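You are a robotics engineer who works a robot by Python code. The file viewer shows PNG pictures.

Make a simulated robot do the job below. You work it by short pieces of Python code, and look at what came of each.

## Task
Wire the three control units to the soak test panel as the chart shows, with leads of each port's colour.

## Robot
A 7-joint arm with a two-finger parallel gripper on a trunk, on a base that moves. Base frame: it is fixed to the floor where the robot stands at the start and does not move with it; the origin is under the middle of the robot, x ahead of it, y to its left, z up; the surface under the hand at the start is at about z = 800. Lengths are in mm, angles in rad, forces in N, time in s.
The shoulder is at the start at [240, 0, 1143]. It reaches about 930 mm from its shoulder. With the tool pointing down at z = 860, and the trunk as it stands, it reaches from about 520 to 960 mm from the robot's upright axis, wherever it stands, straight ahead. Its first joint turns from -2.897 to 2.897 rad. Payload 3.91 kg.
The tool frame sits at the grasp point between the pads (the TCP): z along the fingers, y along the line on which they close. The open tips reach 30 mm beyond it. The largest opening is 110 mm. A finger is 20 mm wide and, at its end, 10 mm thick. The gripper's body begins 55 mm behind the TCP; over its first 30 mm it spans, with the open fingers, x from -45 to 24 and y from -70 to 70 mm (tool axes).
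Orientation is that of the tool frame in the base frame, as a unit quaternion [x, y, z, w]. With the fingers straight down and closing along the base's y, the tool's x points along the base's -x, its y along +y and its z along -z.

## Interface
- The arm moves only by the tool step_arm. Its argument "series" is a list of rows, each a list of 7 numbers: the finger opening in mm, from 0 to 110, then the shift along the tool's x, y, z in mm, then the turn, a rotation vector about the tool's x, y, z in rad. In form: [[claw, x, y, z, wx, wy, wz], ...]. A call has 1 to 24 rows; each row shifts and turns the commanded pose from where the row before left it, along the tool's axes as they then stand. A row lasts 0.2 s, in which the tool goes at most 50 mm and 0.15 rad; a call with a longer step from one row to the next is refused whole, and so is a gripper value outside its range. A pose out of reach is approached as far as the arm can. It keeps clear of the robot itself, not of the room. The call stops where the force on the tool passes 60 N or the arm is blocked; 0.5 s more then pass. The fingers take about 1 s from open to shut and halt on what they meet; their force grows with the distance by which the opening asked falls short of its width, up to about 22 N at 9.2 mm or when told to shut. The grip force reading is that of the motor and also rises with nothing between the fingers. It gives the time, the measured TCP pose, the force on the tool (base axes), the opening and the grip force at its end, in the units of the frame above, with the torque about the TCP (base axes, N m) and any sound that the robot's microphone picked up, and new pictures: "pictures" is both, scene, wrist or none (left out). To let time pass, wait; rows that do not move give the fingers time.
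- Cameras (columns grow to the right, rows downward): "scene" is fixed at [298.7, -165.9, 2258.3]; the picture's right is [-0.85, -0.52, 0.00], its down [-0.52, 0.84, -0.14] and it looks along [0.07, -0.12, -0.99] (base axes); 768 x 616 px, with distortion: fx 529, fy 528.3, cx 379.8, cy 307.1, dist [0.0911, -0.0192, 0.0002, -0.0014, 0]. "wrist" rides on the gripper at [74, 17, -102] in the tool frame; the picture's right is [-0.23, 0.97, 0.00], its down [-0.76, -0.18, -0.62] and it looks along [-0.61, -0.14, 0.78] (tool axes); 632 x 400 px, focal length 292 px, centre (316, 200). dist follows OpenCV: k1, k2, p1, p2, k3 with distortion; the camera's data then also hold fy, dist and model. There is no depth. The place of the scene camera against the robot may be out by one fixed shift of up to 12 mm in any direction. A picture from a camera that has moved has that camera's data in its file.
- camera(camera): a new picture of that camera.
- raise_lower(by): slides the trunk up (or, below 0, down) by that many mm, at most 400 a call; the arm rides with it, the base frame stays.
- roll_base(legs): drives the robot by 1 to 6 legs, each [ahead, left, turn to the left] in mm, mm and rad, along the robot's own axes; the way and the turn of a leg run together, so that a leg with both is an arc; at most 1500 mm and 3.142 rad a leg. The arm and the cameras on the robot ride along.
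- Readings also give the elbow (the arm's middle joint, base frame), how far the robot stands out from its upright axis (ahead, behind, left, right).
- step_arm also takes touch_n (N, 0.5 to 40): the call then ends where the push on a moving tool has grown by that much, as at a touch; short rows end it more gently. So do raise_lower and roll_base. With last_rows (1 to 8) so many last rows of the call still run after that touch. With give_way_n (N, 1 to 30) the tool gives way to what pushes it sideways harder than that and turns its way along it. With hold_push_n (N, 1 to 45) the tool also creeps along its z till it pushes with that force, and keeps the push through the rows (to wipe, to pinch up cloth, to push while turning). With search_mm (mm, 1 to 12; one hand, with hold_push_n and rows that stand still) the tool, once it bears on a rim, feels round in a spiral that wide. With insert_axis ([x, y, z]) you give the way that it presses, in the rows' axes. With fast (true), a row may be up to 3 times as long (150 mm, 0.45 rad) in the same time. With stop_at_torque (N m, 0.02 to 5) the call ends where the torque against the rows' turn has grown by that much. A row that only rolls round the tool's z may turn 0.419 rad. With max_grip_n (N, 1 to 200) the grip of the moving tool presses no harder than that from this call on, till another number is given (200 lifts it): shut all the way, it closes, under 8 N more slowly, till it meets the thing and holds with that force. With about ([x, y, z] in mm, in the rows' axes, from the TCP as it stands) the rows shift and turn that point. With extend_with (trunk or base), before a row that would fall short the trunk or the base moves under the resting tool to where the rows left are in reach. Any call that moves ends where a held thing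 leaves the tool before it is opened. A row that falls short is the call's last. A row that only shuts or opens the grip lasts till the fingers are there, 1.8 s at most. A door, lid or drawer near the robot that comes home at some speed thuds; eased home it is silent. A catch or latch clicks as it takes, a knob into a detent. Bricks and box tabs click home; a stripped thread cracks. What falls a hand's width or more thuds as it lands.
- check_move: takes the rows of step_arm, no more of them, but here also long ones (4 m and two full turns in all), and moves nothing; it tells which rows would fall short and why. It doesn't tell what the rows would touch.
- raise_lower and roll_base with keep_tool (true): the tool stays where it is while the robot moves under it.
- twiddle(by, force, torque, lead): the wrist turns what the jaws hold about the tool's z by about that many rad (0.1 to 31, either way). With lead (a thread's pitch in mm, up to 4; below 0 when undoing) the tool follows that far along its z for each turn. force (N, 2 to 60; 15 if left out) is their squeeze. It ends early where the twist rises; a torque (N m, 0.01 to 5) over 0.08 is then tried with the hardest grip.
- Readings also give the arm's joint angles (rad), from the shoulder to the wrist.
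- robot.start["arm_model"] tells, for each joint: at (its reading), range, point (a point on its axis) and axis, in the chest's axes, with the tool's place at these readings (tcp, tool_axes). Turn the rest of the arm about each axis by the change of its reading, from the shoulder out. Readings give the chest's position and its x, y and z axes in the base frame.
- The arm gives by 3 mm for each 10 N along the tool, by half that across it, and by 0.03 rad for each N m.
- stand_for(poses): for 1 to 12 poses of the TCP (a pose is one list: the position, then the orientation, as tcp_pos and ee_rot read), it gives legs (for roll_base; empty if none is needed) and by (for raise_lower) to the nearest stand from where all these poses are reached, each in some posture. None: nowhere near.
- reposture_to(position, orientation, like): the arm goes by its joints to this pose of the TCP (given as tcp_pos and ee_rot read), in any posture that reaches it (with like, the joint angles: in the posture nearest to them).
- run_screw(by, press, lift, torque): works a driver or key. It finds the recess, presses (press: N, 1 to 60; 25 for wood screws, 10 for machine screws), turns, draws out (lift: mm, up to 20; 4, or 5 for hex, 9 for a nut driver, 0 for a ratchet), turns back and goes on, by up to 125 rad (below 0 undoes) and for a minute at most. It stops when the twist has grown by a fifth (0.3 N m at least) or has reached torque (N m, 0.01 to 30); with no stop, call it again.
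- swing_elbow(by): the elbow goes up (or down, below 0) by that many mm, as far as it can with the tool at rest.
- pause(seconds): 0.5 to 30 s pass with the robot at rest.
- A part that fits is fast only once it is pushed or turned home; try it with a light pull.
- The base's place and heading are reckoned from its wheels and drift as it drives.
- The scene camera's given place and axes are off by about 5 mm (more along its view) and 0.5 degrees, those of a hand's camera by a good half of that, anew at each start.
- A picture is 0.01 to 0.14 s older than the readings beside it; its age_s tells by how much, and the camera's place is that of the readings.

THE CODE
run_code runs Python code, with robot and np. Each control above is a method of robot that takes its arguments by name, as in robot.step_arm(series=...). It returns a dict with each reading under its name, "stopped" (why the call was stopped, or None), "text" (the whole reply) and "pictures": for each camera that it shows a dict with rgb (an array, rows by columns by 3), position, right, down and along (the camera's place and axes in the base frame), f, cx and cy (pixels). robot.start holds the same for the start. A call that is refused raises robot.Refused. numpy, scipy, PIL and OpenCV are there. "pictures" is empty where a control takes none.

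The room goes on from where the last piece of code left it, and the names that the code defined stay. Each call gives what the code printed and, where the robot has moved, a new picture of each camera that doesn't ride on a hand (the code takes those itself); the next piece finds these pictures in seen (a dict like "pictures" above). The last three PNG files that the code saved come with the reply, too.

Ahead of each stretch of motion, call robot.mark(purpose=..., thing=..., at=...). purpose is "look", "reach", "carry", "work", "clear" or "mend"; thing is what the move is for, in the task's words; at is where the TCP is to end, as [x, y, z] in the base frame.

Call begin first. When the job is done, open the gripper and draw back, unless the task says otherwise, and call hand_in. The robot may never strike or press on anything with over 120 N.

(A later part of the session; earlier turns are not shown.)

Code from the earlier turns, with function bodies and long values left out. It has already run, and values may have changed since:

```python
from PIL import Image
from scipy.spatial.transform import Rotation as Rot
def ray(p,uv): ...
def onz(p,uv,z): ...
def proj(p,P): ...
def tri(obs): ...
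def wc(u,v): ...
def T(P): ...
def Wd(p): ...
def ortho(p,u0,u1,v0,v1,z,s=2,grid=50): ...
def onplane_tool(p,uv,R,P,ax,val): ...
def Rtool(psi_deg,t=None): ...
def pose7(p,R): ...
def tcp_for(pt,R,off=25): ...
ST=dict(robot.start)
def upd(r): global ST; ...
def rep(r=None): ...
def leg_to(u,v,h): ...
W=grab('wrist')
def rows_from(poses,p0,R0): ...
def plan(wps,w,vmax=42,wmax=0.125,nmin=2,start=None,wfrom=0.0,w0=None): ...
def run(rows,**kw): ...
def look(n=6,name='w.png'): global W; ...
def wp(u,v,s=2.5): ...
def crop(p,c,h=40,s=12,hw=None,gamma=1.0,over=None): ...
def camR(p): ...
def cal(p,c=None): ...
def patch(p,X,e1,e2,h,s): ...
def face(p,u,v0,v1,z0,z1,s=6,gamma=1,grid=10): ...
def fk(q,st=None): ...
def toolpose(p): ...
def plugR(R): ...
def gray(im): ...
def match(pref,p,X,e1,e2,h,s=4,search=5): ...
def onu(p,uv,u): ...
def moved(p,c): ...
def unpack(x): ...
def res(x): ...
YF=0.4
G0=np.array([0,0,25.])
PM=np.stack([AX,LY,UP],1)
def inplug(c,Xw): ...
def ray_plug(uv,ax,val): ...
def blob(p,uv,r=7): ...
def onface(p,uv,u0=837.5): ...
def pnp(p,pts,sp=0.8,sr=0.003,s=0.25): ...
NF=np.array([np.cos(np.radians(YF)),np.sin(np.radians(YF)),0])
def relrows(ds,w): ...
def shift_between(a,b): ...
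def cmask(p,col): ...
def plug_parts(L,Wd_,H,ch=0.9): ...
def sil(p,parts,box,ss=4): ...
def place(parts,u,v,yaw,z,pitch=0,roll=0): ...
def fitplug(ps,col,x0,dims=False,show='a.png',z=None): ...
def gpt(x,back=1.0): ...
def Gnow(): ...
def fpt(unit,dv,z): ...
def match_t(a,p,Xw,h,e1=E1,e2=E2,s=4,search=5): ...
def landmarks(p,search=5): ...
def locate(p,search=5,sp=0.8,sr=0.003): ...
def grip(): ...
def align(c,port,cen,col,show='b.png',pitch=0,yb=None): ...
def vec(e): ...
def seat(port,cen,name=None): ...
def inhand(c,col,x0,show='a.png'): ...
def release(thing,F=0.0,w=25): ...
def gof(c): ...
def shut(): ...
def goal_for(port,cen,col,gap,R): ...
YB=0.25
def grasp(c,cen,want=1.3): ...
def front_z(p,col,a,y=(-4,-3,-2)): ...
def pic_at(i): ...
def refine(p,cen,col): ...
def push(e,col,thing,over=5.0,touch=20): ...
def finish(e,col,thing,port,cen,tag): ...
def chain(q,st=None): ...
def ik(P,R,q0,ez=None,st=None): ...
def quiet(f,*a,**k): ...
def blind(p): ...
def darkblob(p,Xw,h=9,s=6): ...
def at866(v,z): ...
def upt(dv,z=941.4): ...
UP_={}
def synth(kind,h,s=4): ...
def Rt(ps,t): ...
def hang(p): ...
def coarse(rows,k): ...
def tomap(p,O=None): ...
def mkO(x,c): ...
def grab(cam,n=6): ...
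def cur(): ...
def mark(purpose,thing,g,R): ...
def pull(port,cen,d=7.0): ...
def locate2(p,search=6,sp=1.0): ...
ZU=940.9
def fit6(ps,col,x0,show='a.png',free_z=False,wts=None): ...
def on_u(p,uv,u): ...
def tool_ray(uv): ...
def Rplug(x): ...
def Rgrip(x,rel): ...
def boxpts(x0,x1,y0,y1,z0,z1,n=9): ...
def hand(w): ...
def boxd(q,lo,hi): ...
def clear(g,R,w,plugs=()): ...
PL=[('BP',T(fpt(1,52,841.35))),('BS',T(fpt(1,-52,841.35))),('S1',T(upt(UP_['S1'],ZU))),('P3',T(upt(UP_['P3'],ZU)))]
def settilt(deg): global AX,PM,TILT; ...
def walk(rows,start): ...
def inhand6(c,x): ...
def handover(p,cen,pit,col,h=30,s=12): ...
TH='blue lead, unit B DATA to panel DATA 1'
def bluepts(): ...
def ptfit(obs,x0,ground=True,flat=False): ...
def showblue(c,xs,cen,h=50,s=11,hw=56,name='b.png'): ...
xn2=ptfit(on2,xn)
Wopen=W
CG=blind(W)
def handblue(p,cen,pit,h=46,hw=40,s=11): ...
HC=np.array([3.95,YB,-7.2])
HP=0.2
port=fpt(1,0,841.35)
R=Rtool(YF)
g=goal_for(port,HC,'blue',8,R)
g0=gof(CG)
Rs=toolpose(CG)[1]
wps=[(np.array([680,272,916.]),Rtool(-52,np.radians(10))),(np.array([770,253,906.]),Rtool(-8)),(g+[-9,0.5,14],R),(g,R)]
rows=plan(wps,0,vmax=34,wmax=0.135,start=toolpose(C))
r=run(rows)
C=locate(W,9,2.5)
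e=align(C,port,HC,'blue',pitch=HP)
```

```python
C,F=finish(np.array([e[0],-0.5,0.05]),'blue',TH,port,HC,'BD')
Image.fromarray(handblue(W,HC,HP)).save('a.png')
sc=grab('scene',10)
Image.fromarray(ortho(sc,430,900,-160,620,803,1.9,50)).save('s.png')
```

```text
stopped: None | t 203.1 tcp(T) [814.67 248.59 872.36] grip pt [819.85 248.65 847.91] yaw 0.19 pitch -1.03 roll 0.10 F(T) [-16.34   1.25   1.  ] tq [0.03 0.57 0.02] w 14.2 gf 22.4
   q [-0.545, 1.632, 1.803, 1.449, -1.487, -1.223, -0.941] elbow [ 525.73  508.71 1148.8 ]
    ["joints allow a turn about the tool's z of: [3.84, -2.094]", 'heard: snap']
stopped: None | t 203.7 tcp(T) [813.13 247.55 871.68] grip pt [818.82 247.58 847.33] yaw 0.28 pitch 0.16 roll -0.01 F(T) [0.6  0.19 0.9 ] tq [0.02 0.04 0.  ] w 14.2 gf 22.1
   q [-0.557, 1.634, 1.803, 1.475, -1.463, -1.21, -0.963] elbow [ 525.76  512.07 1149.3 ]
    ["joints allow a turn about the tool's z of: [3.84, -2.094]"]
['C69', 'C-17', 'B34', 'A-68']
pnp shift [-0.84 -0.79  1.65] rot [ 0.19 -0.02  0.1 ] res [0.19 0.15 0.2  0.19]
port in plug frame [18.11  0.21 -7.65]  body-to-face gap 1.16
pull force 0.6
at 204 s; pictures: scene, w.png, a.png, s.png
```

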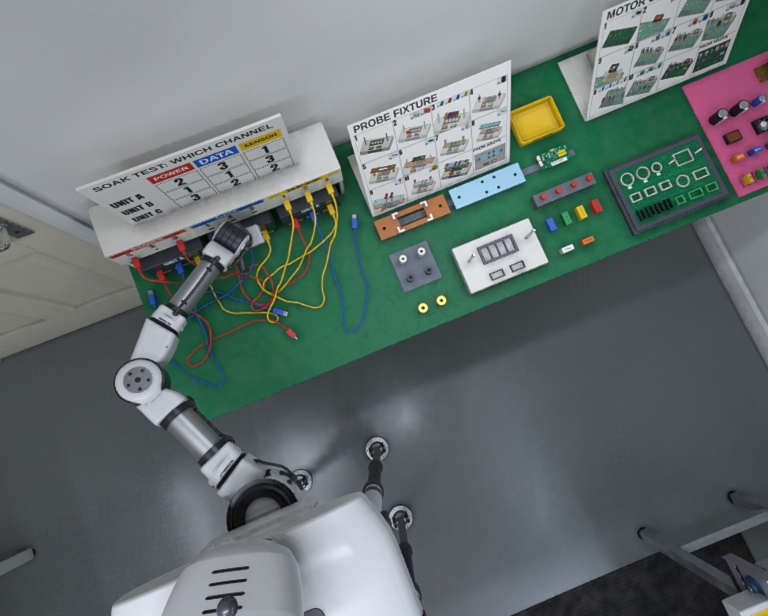

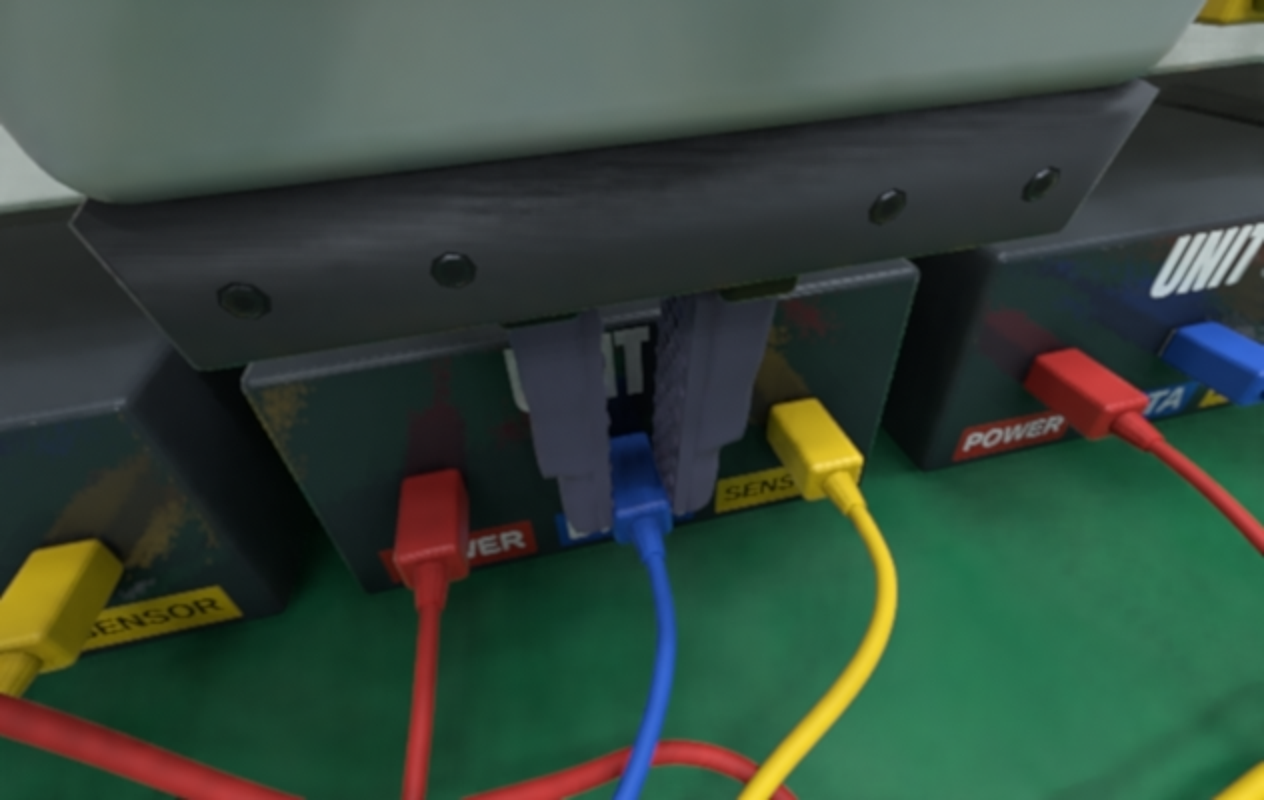

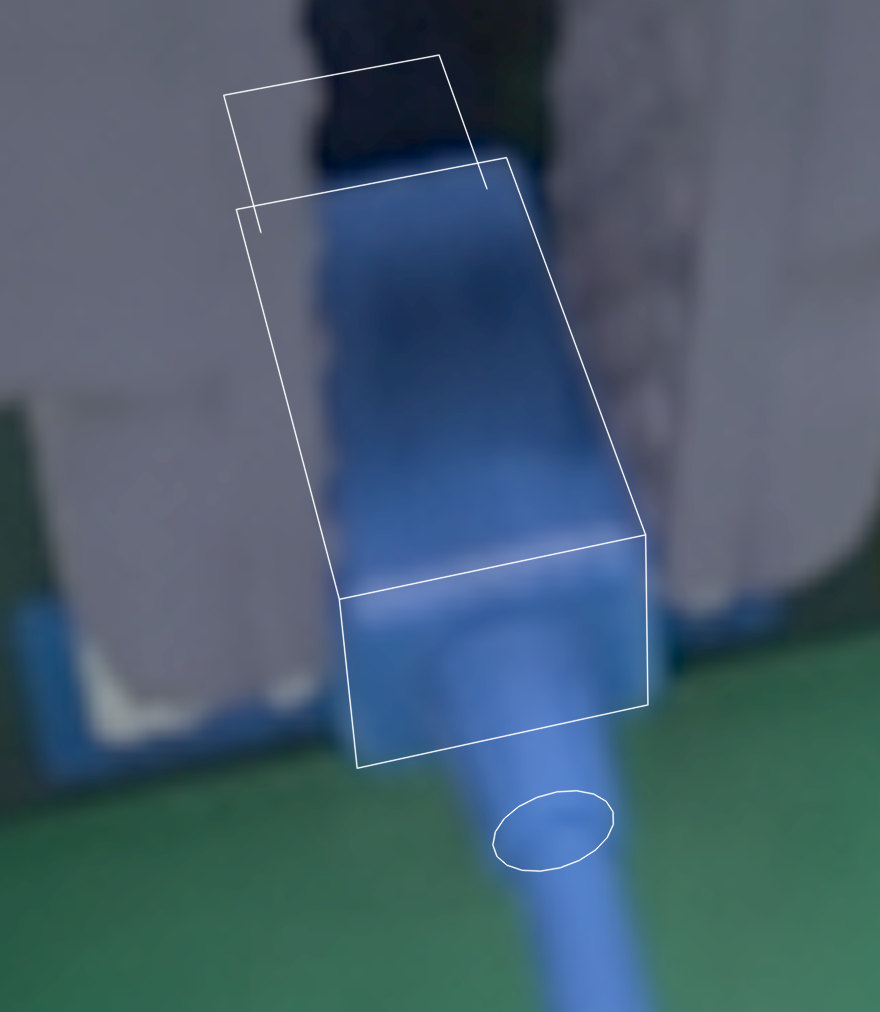

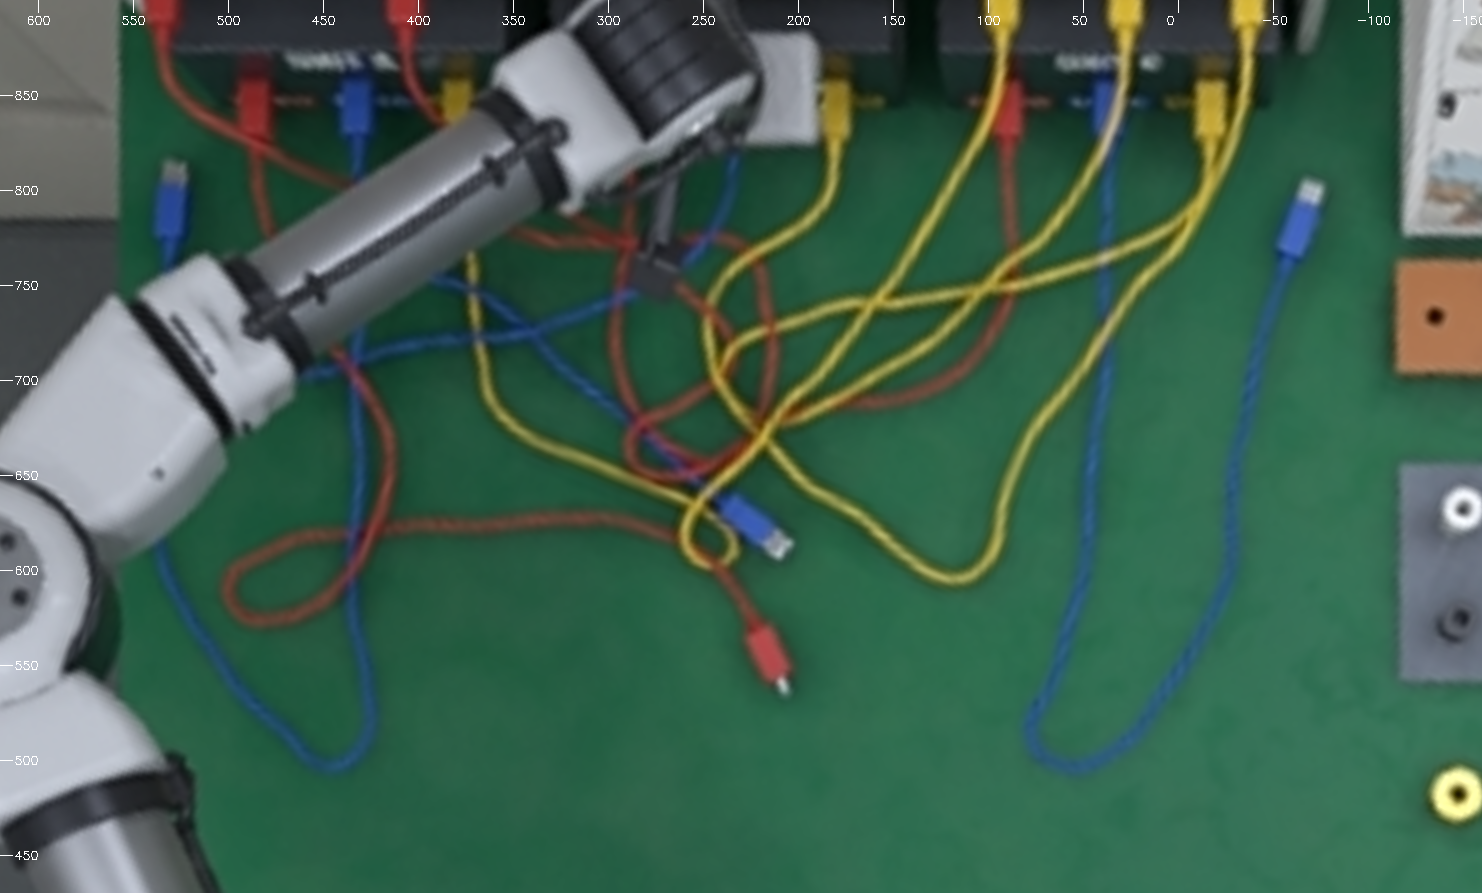

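```python
G1=gof(C)
run(relrows([-NF*2.0],0));C=seat(port,HC);F=T(ST['ft_force'])@NF;print('pull force %.1f'%F,gof(C)-G1)
```

```text
stopped: None | t 204.1 tcp(T) [812.02 247.41 870.96] grip pt [817.82 247.41 846.64] yaw 0.32 pitch 0.43 roll -0.08 F(T) [ 6.45 -0.89 -1.  ] tq [-0.04 -0.1   0.03] w 14.2 gf 22.0
   q [-0.56, 1.634, 1.803, 1.484, -1.456, -1.204, -0.969] elbow [ 523.16  513.28 1149.6 ]
    ["joints allow a turn about the tool's z of: [3.84, -2.094]"]
['C69', 'C-17', 'B34', 'A-68']
pnp shift [-0.18 -0.48  2.05] rot [ 0.2  -0.1   0.02] res [0.15 0.12 0.16 0.17]
port in plug frame [18.26  0.23 -7.63]  body-to-face gap 1.31
pull force 6.4 [-0.2   0.   -0.14]
at 204 s; pictures: scene
```

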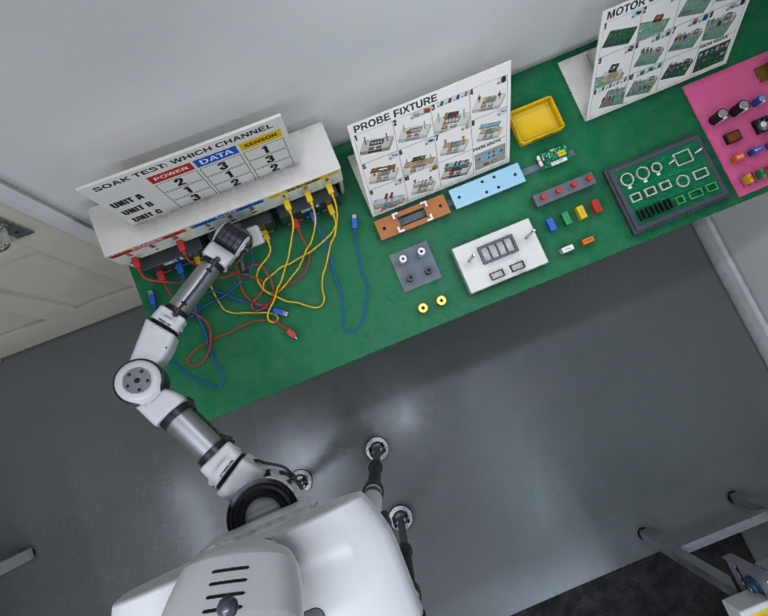

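```python
C=release(TH,F)
g0=gof(C);Rs=toolpose(C)[1];print(g0)
settilt(25)
TH='red lead, unit A POWER to panel POWER 2'
xr=(550,234,-155)
Rg=Rtool(xr[2]);gg=gpt(xr,1.2);gh=gg-T(Rg[:,2])*44;print(gh)
wps=[(g0+[-9,0,26],Rs),(np.array([770,250,912.]),Rtool(-22,np.radians(15))),(np.array([665,255,918.]),Rtool(-85,np.radians(18))),(np.array([590,248,882.]),Rtool(-138,np.radians(23))),(gh,Rg)]
rows=plan(wps,25,wmax=0.14,start=toolpose(C));print(len(rows))
print([min(clear(g_,R_,25,PL).values(),key=lambda s:float(s.split()[1])) for g_,R_,w_ in walk(rows,toolpose(C))])
ck=robot.check_move(series=rows[:24])['text'];print(ck)
```

```text
['C69', 'C-17', 'B34', 'A-68']
pnp shift [-0.48 -0.35  1.25] rot [ 0.24 -0.02  0.07] res [0.15 0.12 0.2  0.17]
[816.78 247.66 848.75]
[567.94 242.37 849.68]
23
['units 12', 'units 22', 'units 34', 'panel 47', 'panel 56', 'panel 61', 'panel 67', 'panel 73', 'panel 80', 'panel 89', 'panel 97', 'panel 107', 'bench 110', 'bench 109', 'bench 105', 'bench 100', 'bench 94', 'bench 87', 'bench 79', 'bench 70', 'bench 56', 'bench 45', 'bench 41']
every row is in reach
at 205 s; pictures: scene
```

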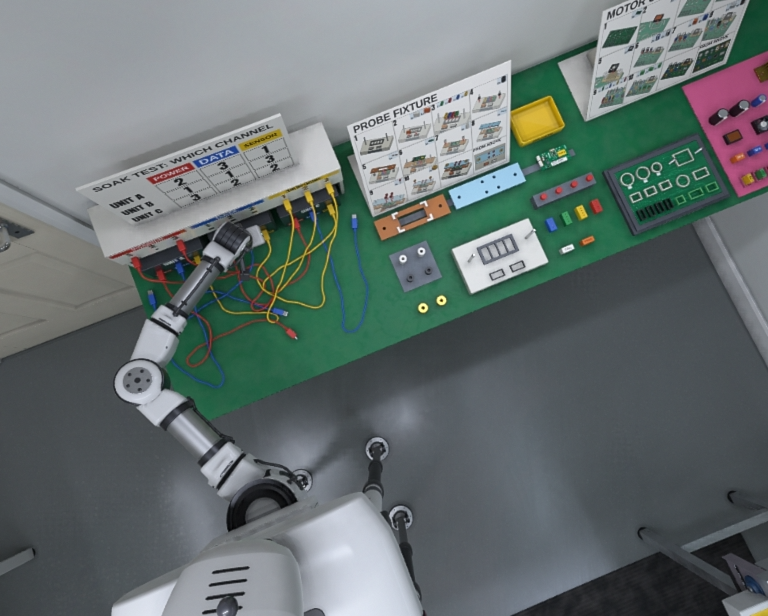

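```python
mark('reach',TH,gg,Rg);r=run(rows)
look(8);C=blind(W);print(gof(C))
xr=fitplug([C],'red',xr);x6=fit6([C],'red',(*xr,0,0),show='b.png')
sc=grab('scene',10)
Image.fromarray(ortho(sc,430,900,-160,620,803,1.9,50)).save('b.png')
```

```text
stopped: None | t 210.0 tcp(T) [575.36 249.2  870.96] grip pt [565.81 244.71 848.3 ] yaw -155.12 pitch -0.03 roll 0.12 F(T) [ 0.03 -0.72  0.2 ] tq [-0.03 -0.01 -0.02] w 25.1 gf 0.0
   q [-0.846, 1.443, 1.703, 1.915, -1.843, -1.517, 1.653] elbow [ 458.15  592.26 1093.2 ]
    ["joints allow a turn about the tool's z of: [1.396, -5.061]"]
G readings [[565.81 244.71 848.86]
 [571.83 252.05 849.38]
 [571.63 251.09 849.66]]
[565.81 244.71 849.37]
red [ 544.81  234.12 -153.98]
red [ 544.91  234.15 -154.09   -0.65    0.02] z 805.8 cost 10.2
at 210 s; pictures: scene, w.png, a.png, b.png
```

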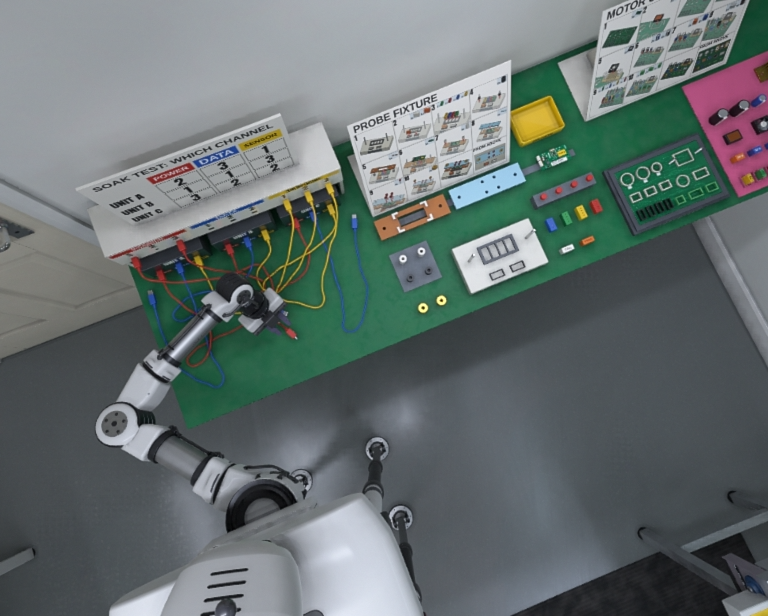

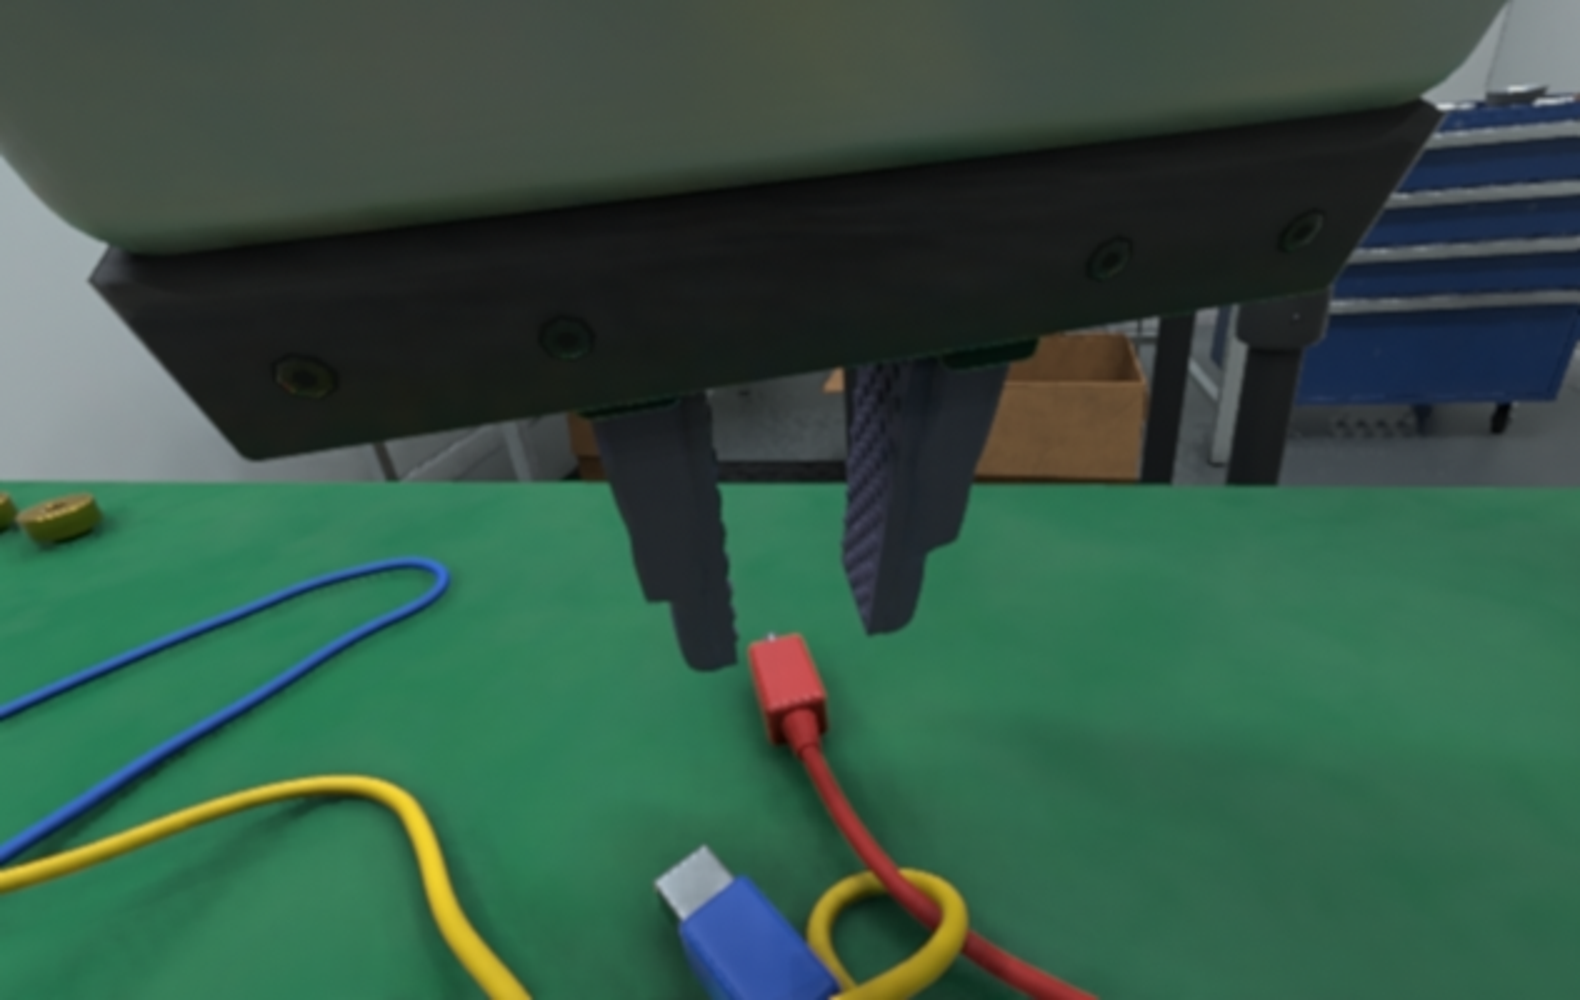

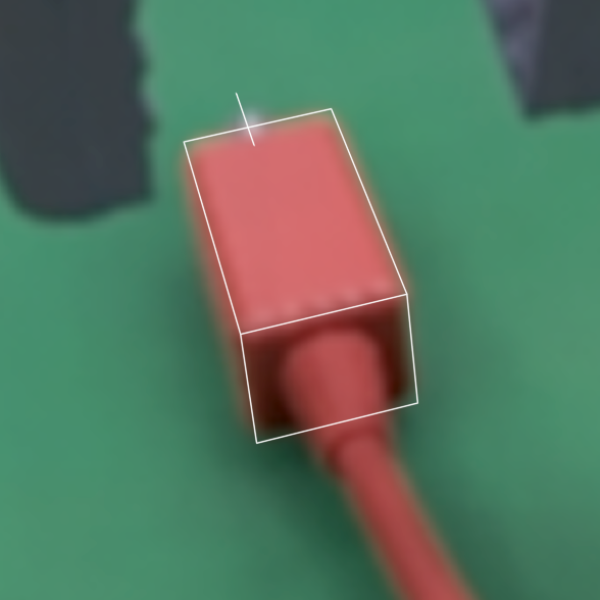

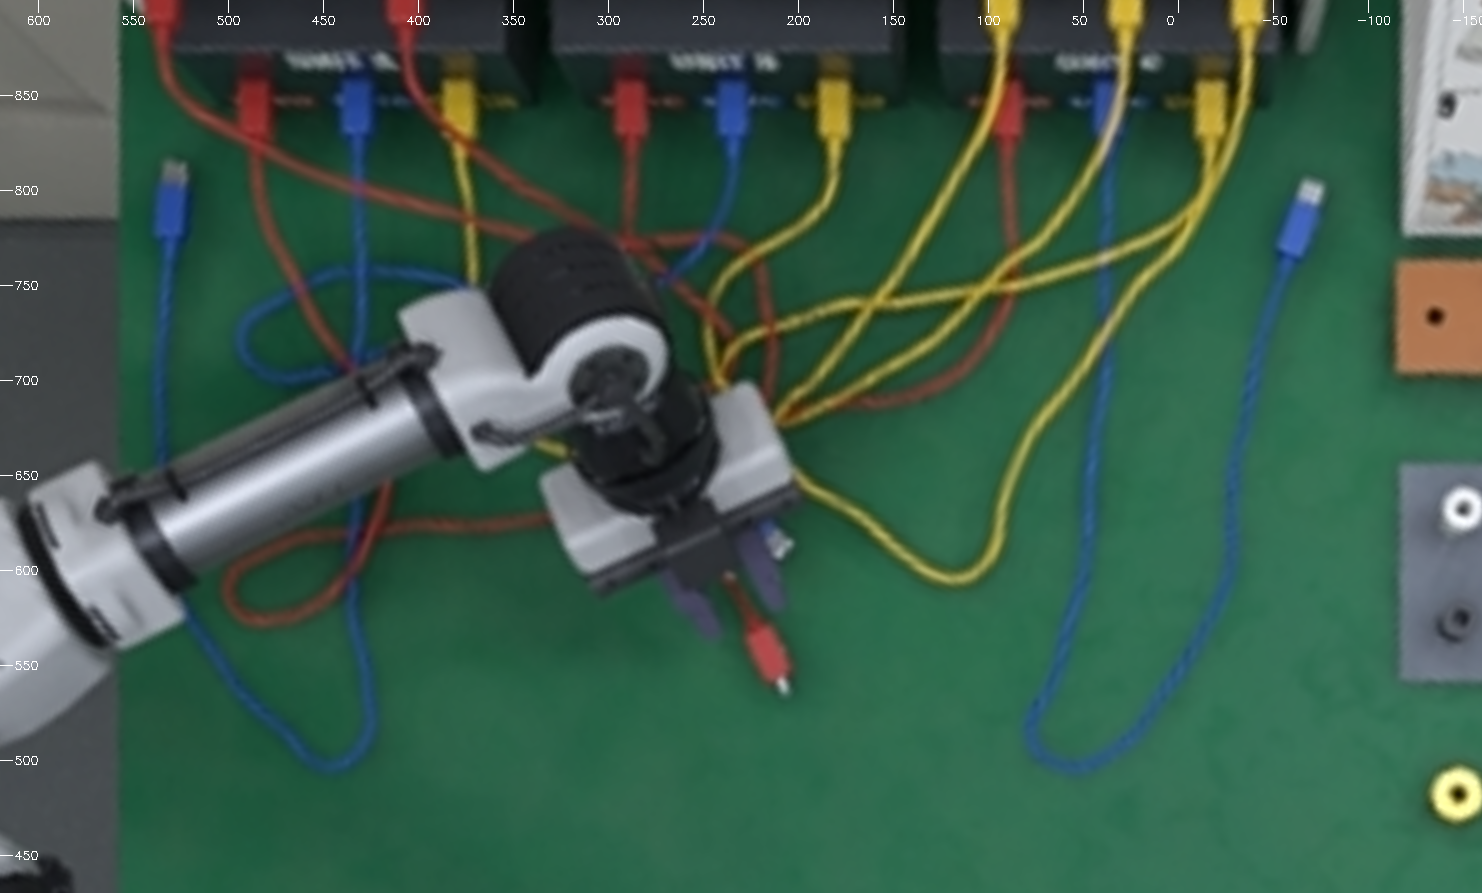

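```python
g=gpt(xr,1.6);R=Rtool(xr[2])
rows=plan([(g-T(R[:,2])*17,R),(g,R)],25,vmax=16,start=toolpose(C));print(len(rows));r=run(rows)
look(8);CG=blind(W);HC,HP=inhand(CG,'red',xr)
```

```text
5
stopped: None | t 211.5 tcp(T) [556.54 238.02 832.21] grip pt [547.08 233.32 809.55] yaw -153.97 pitch -0.00 roll 0.18 F(T) [0.59 0.55 0.6 ] tq [-0.03  0.02  0.01] w 25.1 gf 0.0
   q [-0.852, 1.382, 1.77, 1.948, -1.763, -1.461, 1.609] elbow [ 454.9   590.27 1068.9 ]
    ["joints allow a turn about the tool's z of: [1.396, -5.236]"]
G readings [[547.08 233.32 810.11]
 [552.77 242.34 810.18]
 [552.49 240.39 811.81]]
red [ 545.25  233.3  -154.27]
G [547.08 233.32 811.03] in hand centre [ 2.06 -0.81 -5.07] yaw -0.31 pitch 0.00
at 211 s; pictures: scene, w.png, a.png
```

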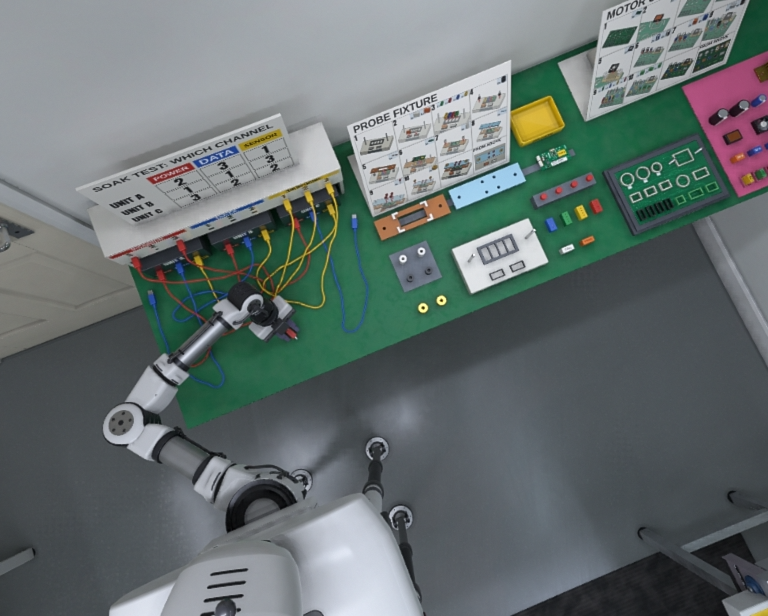

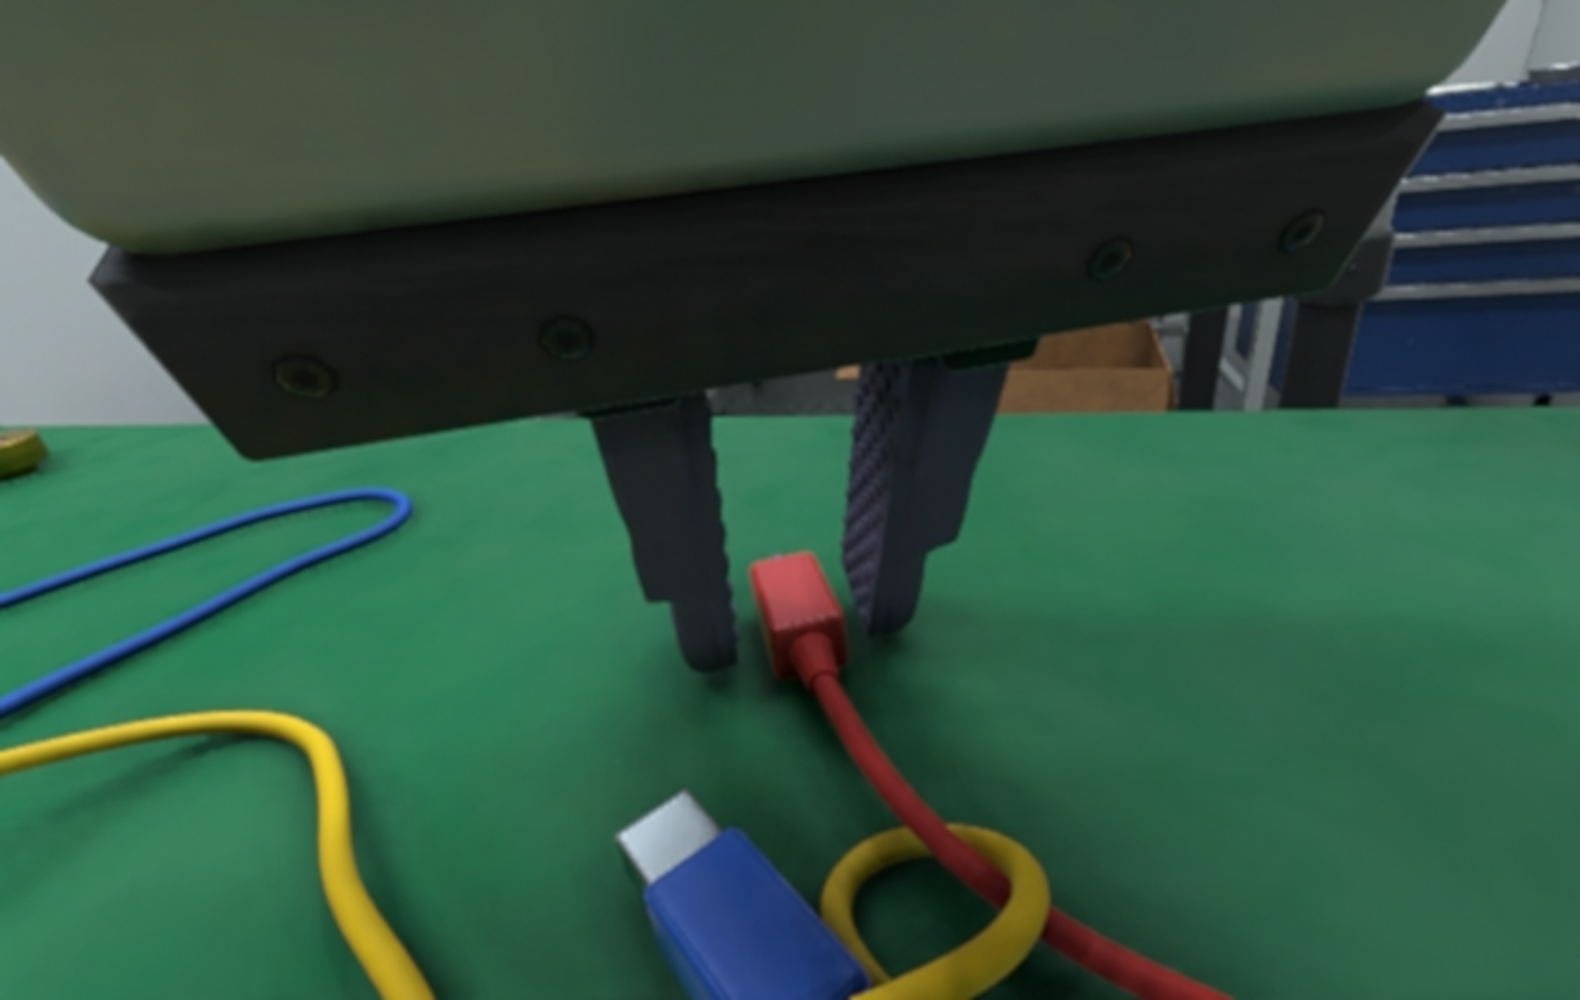

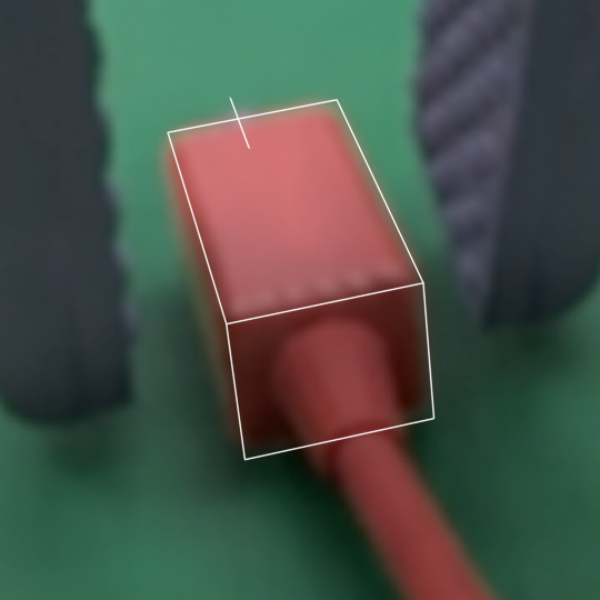

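```python
HC=np.array([1.7,YB,-4.8]);shut()
port=upt(UP_['P2'],ZU);R=Rtool(YF);g=goal_for(port,HC,'red',6,R);print(g)
mark('carry',TH,g,R)
g0=gof(CG)
wps=[(g0+[10,5,36],Rtool(-149)),(np.array([605,268,900.]),Rtool(-102,np.radians(21))),(np.array([685,350,946.]),Rtool(-48,np.radians(22))),(np.array([772,428,957.]),Rtool(-6))]
rows=plan(wps,0,vmax=34,wmax=0.14,start=toolpose(CG));print(len(rows))
ck=robot.check_move(series=rows[:24])['text'];print(ck)
if 'every row' in ck and 13<ST['width']<15:
    r=run(rows)
    look(6);C=locate(W,10,3);print(gof(C))
    sc=grab('scene',8)
    Image.fromarray(ortho(sc,430,900,-160,620,803,1.9,50)).save('s.png')
```

```text
width 13.9 grip 22.1 F [-0.94 -0.06  0.5 ]
[824.58 446.72 945.7 ]
21
every row is in reach
stopped: None | t 216.7 tcp(T) [764.86 430.41 975.22] grip pt [775.26 429.43 952.51] yaw -5.77 pitch -0.31 roll 0.18 F(T) [ 0.22  0.04 -0.6 ] tq [0.02 0.   0.01] w 13.9 gf 22.2
   q [-1.117, 1.721, 1.63, 1.84, -1.428, -1.129, -0.684] elbow [ 384.27  653.33 1193.5 ]
    ["joints allow a turn about the tool's z of: [3.665, -2.793]"]
['A34', 'A18', 'D1', 'D2', 'D3']
pnp shift [-1.68 -1.13 -0.27] rot [ 0.32  0.01 -0.07] res [0.1  0.1  0.1  0.02 0.11]
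[774.9  428.   953.88]
at 218 s; pictures: scene, w.png, s.png
```

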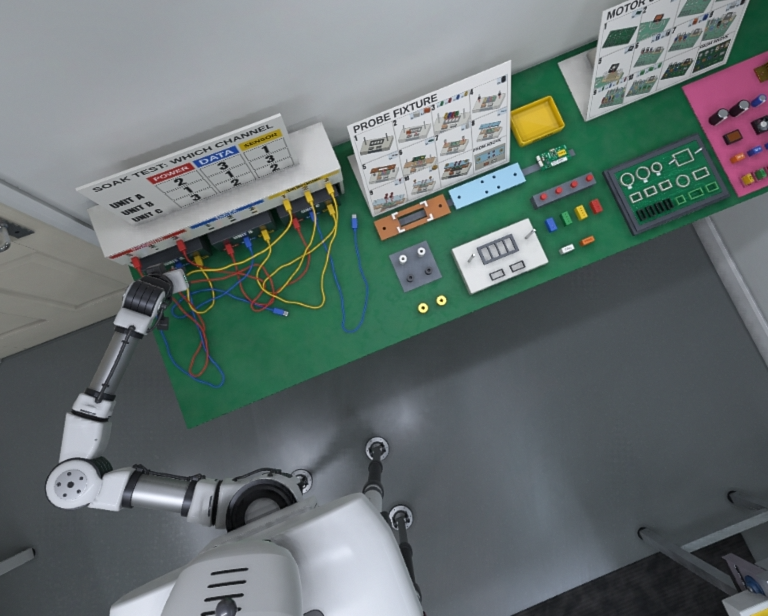

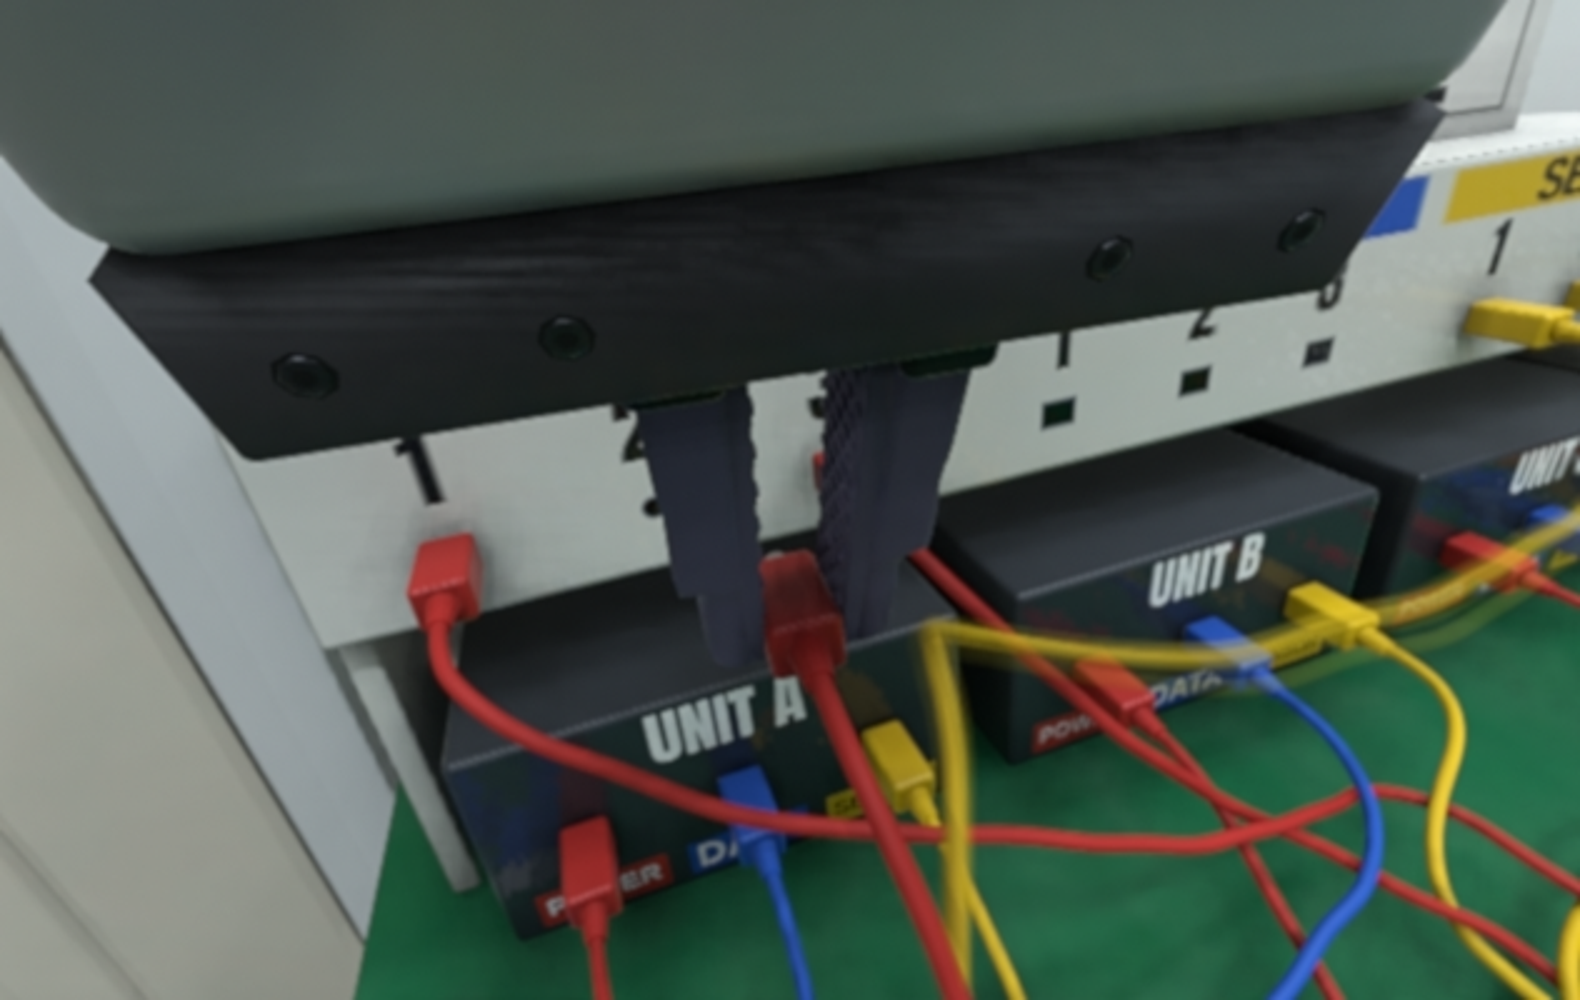

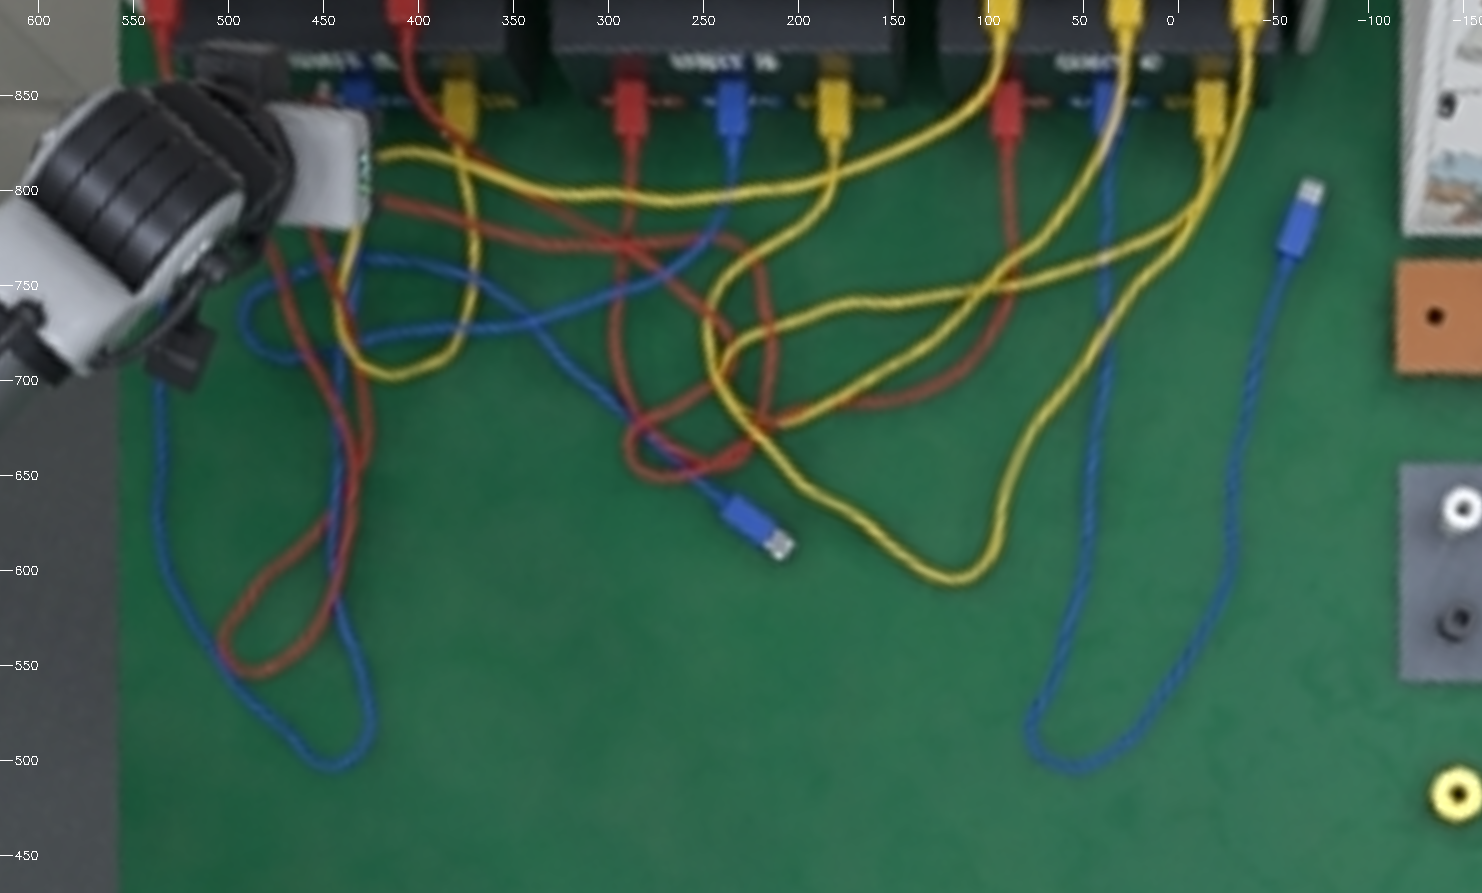

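```python
look(6);C=locate(W,10,3);print(gof(C))
sc=grab('scene',8)
Image.fromarray(ortho(sc,430,900,-160,620,803,1.9,50)).save('s.png')
```

```text
['A34', 'A18', 'D1', 'D2', 'D3', 'S1n']
pnp shift [-1.15 -0.62  0.06] rot [-0.07  0.02 -0.03] res [0.08 0.07 0.1  0.08 0.19 0.13]
[775.31 427.91 954.18]
at 218 s; pictures: w.png, s.png
```

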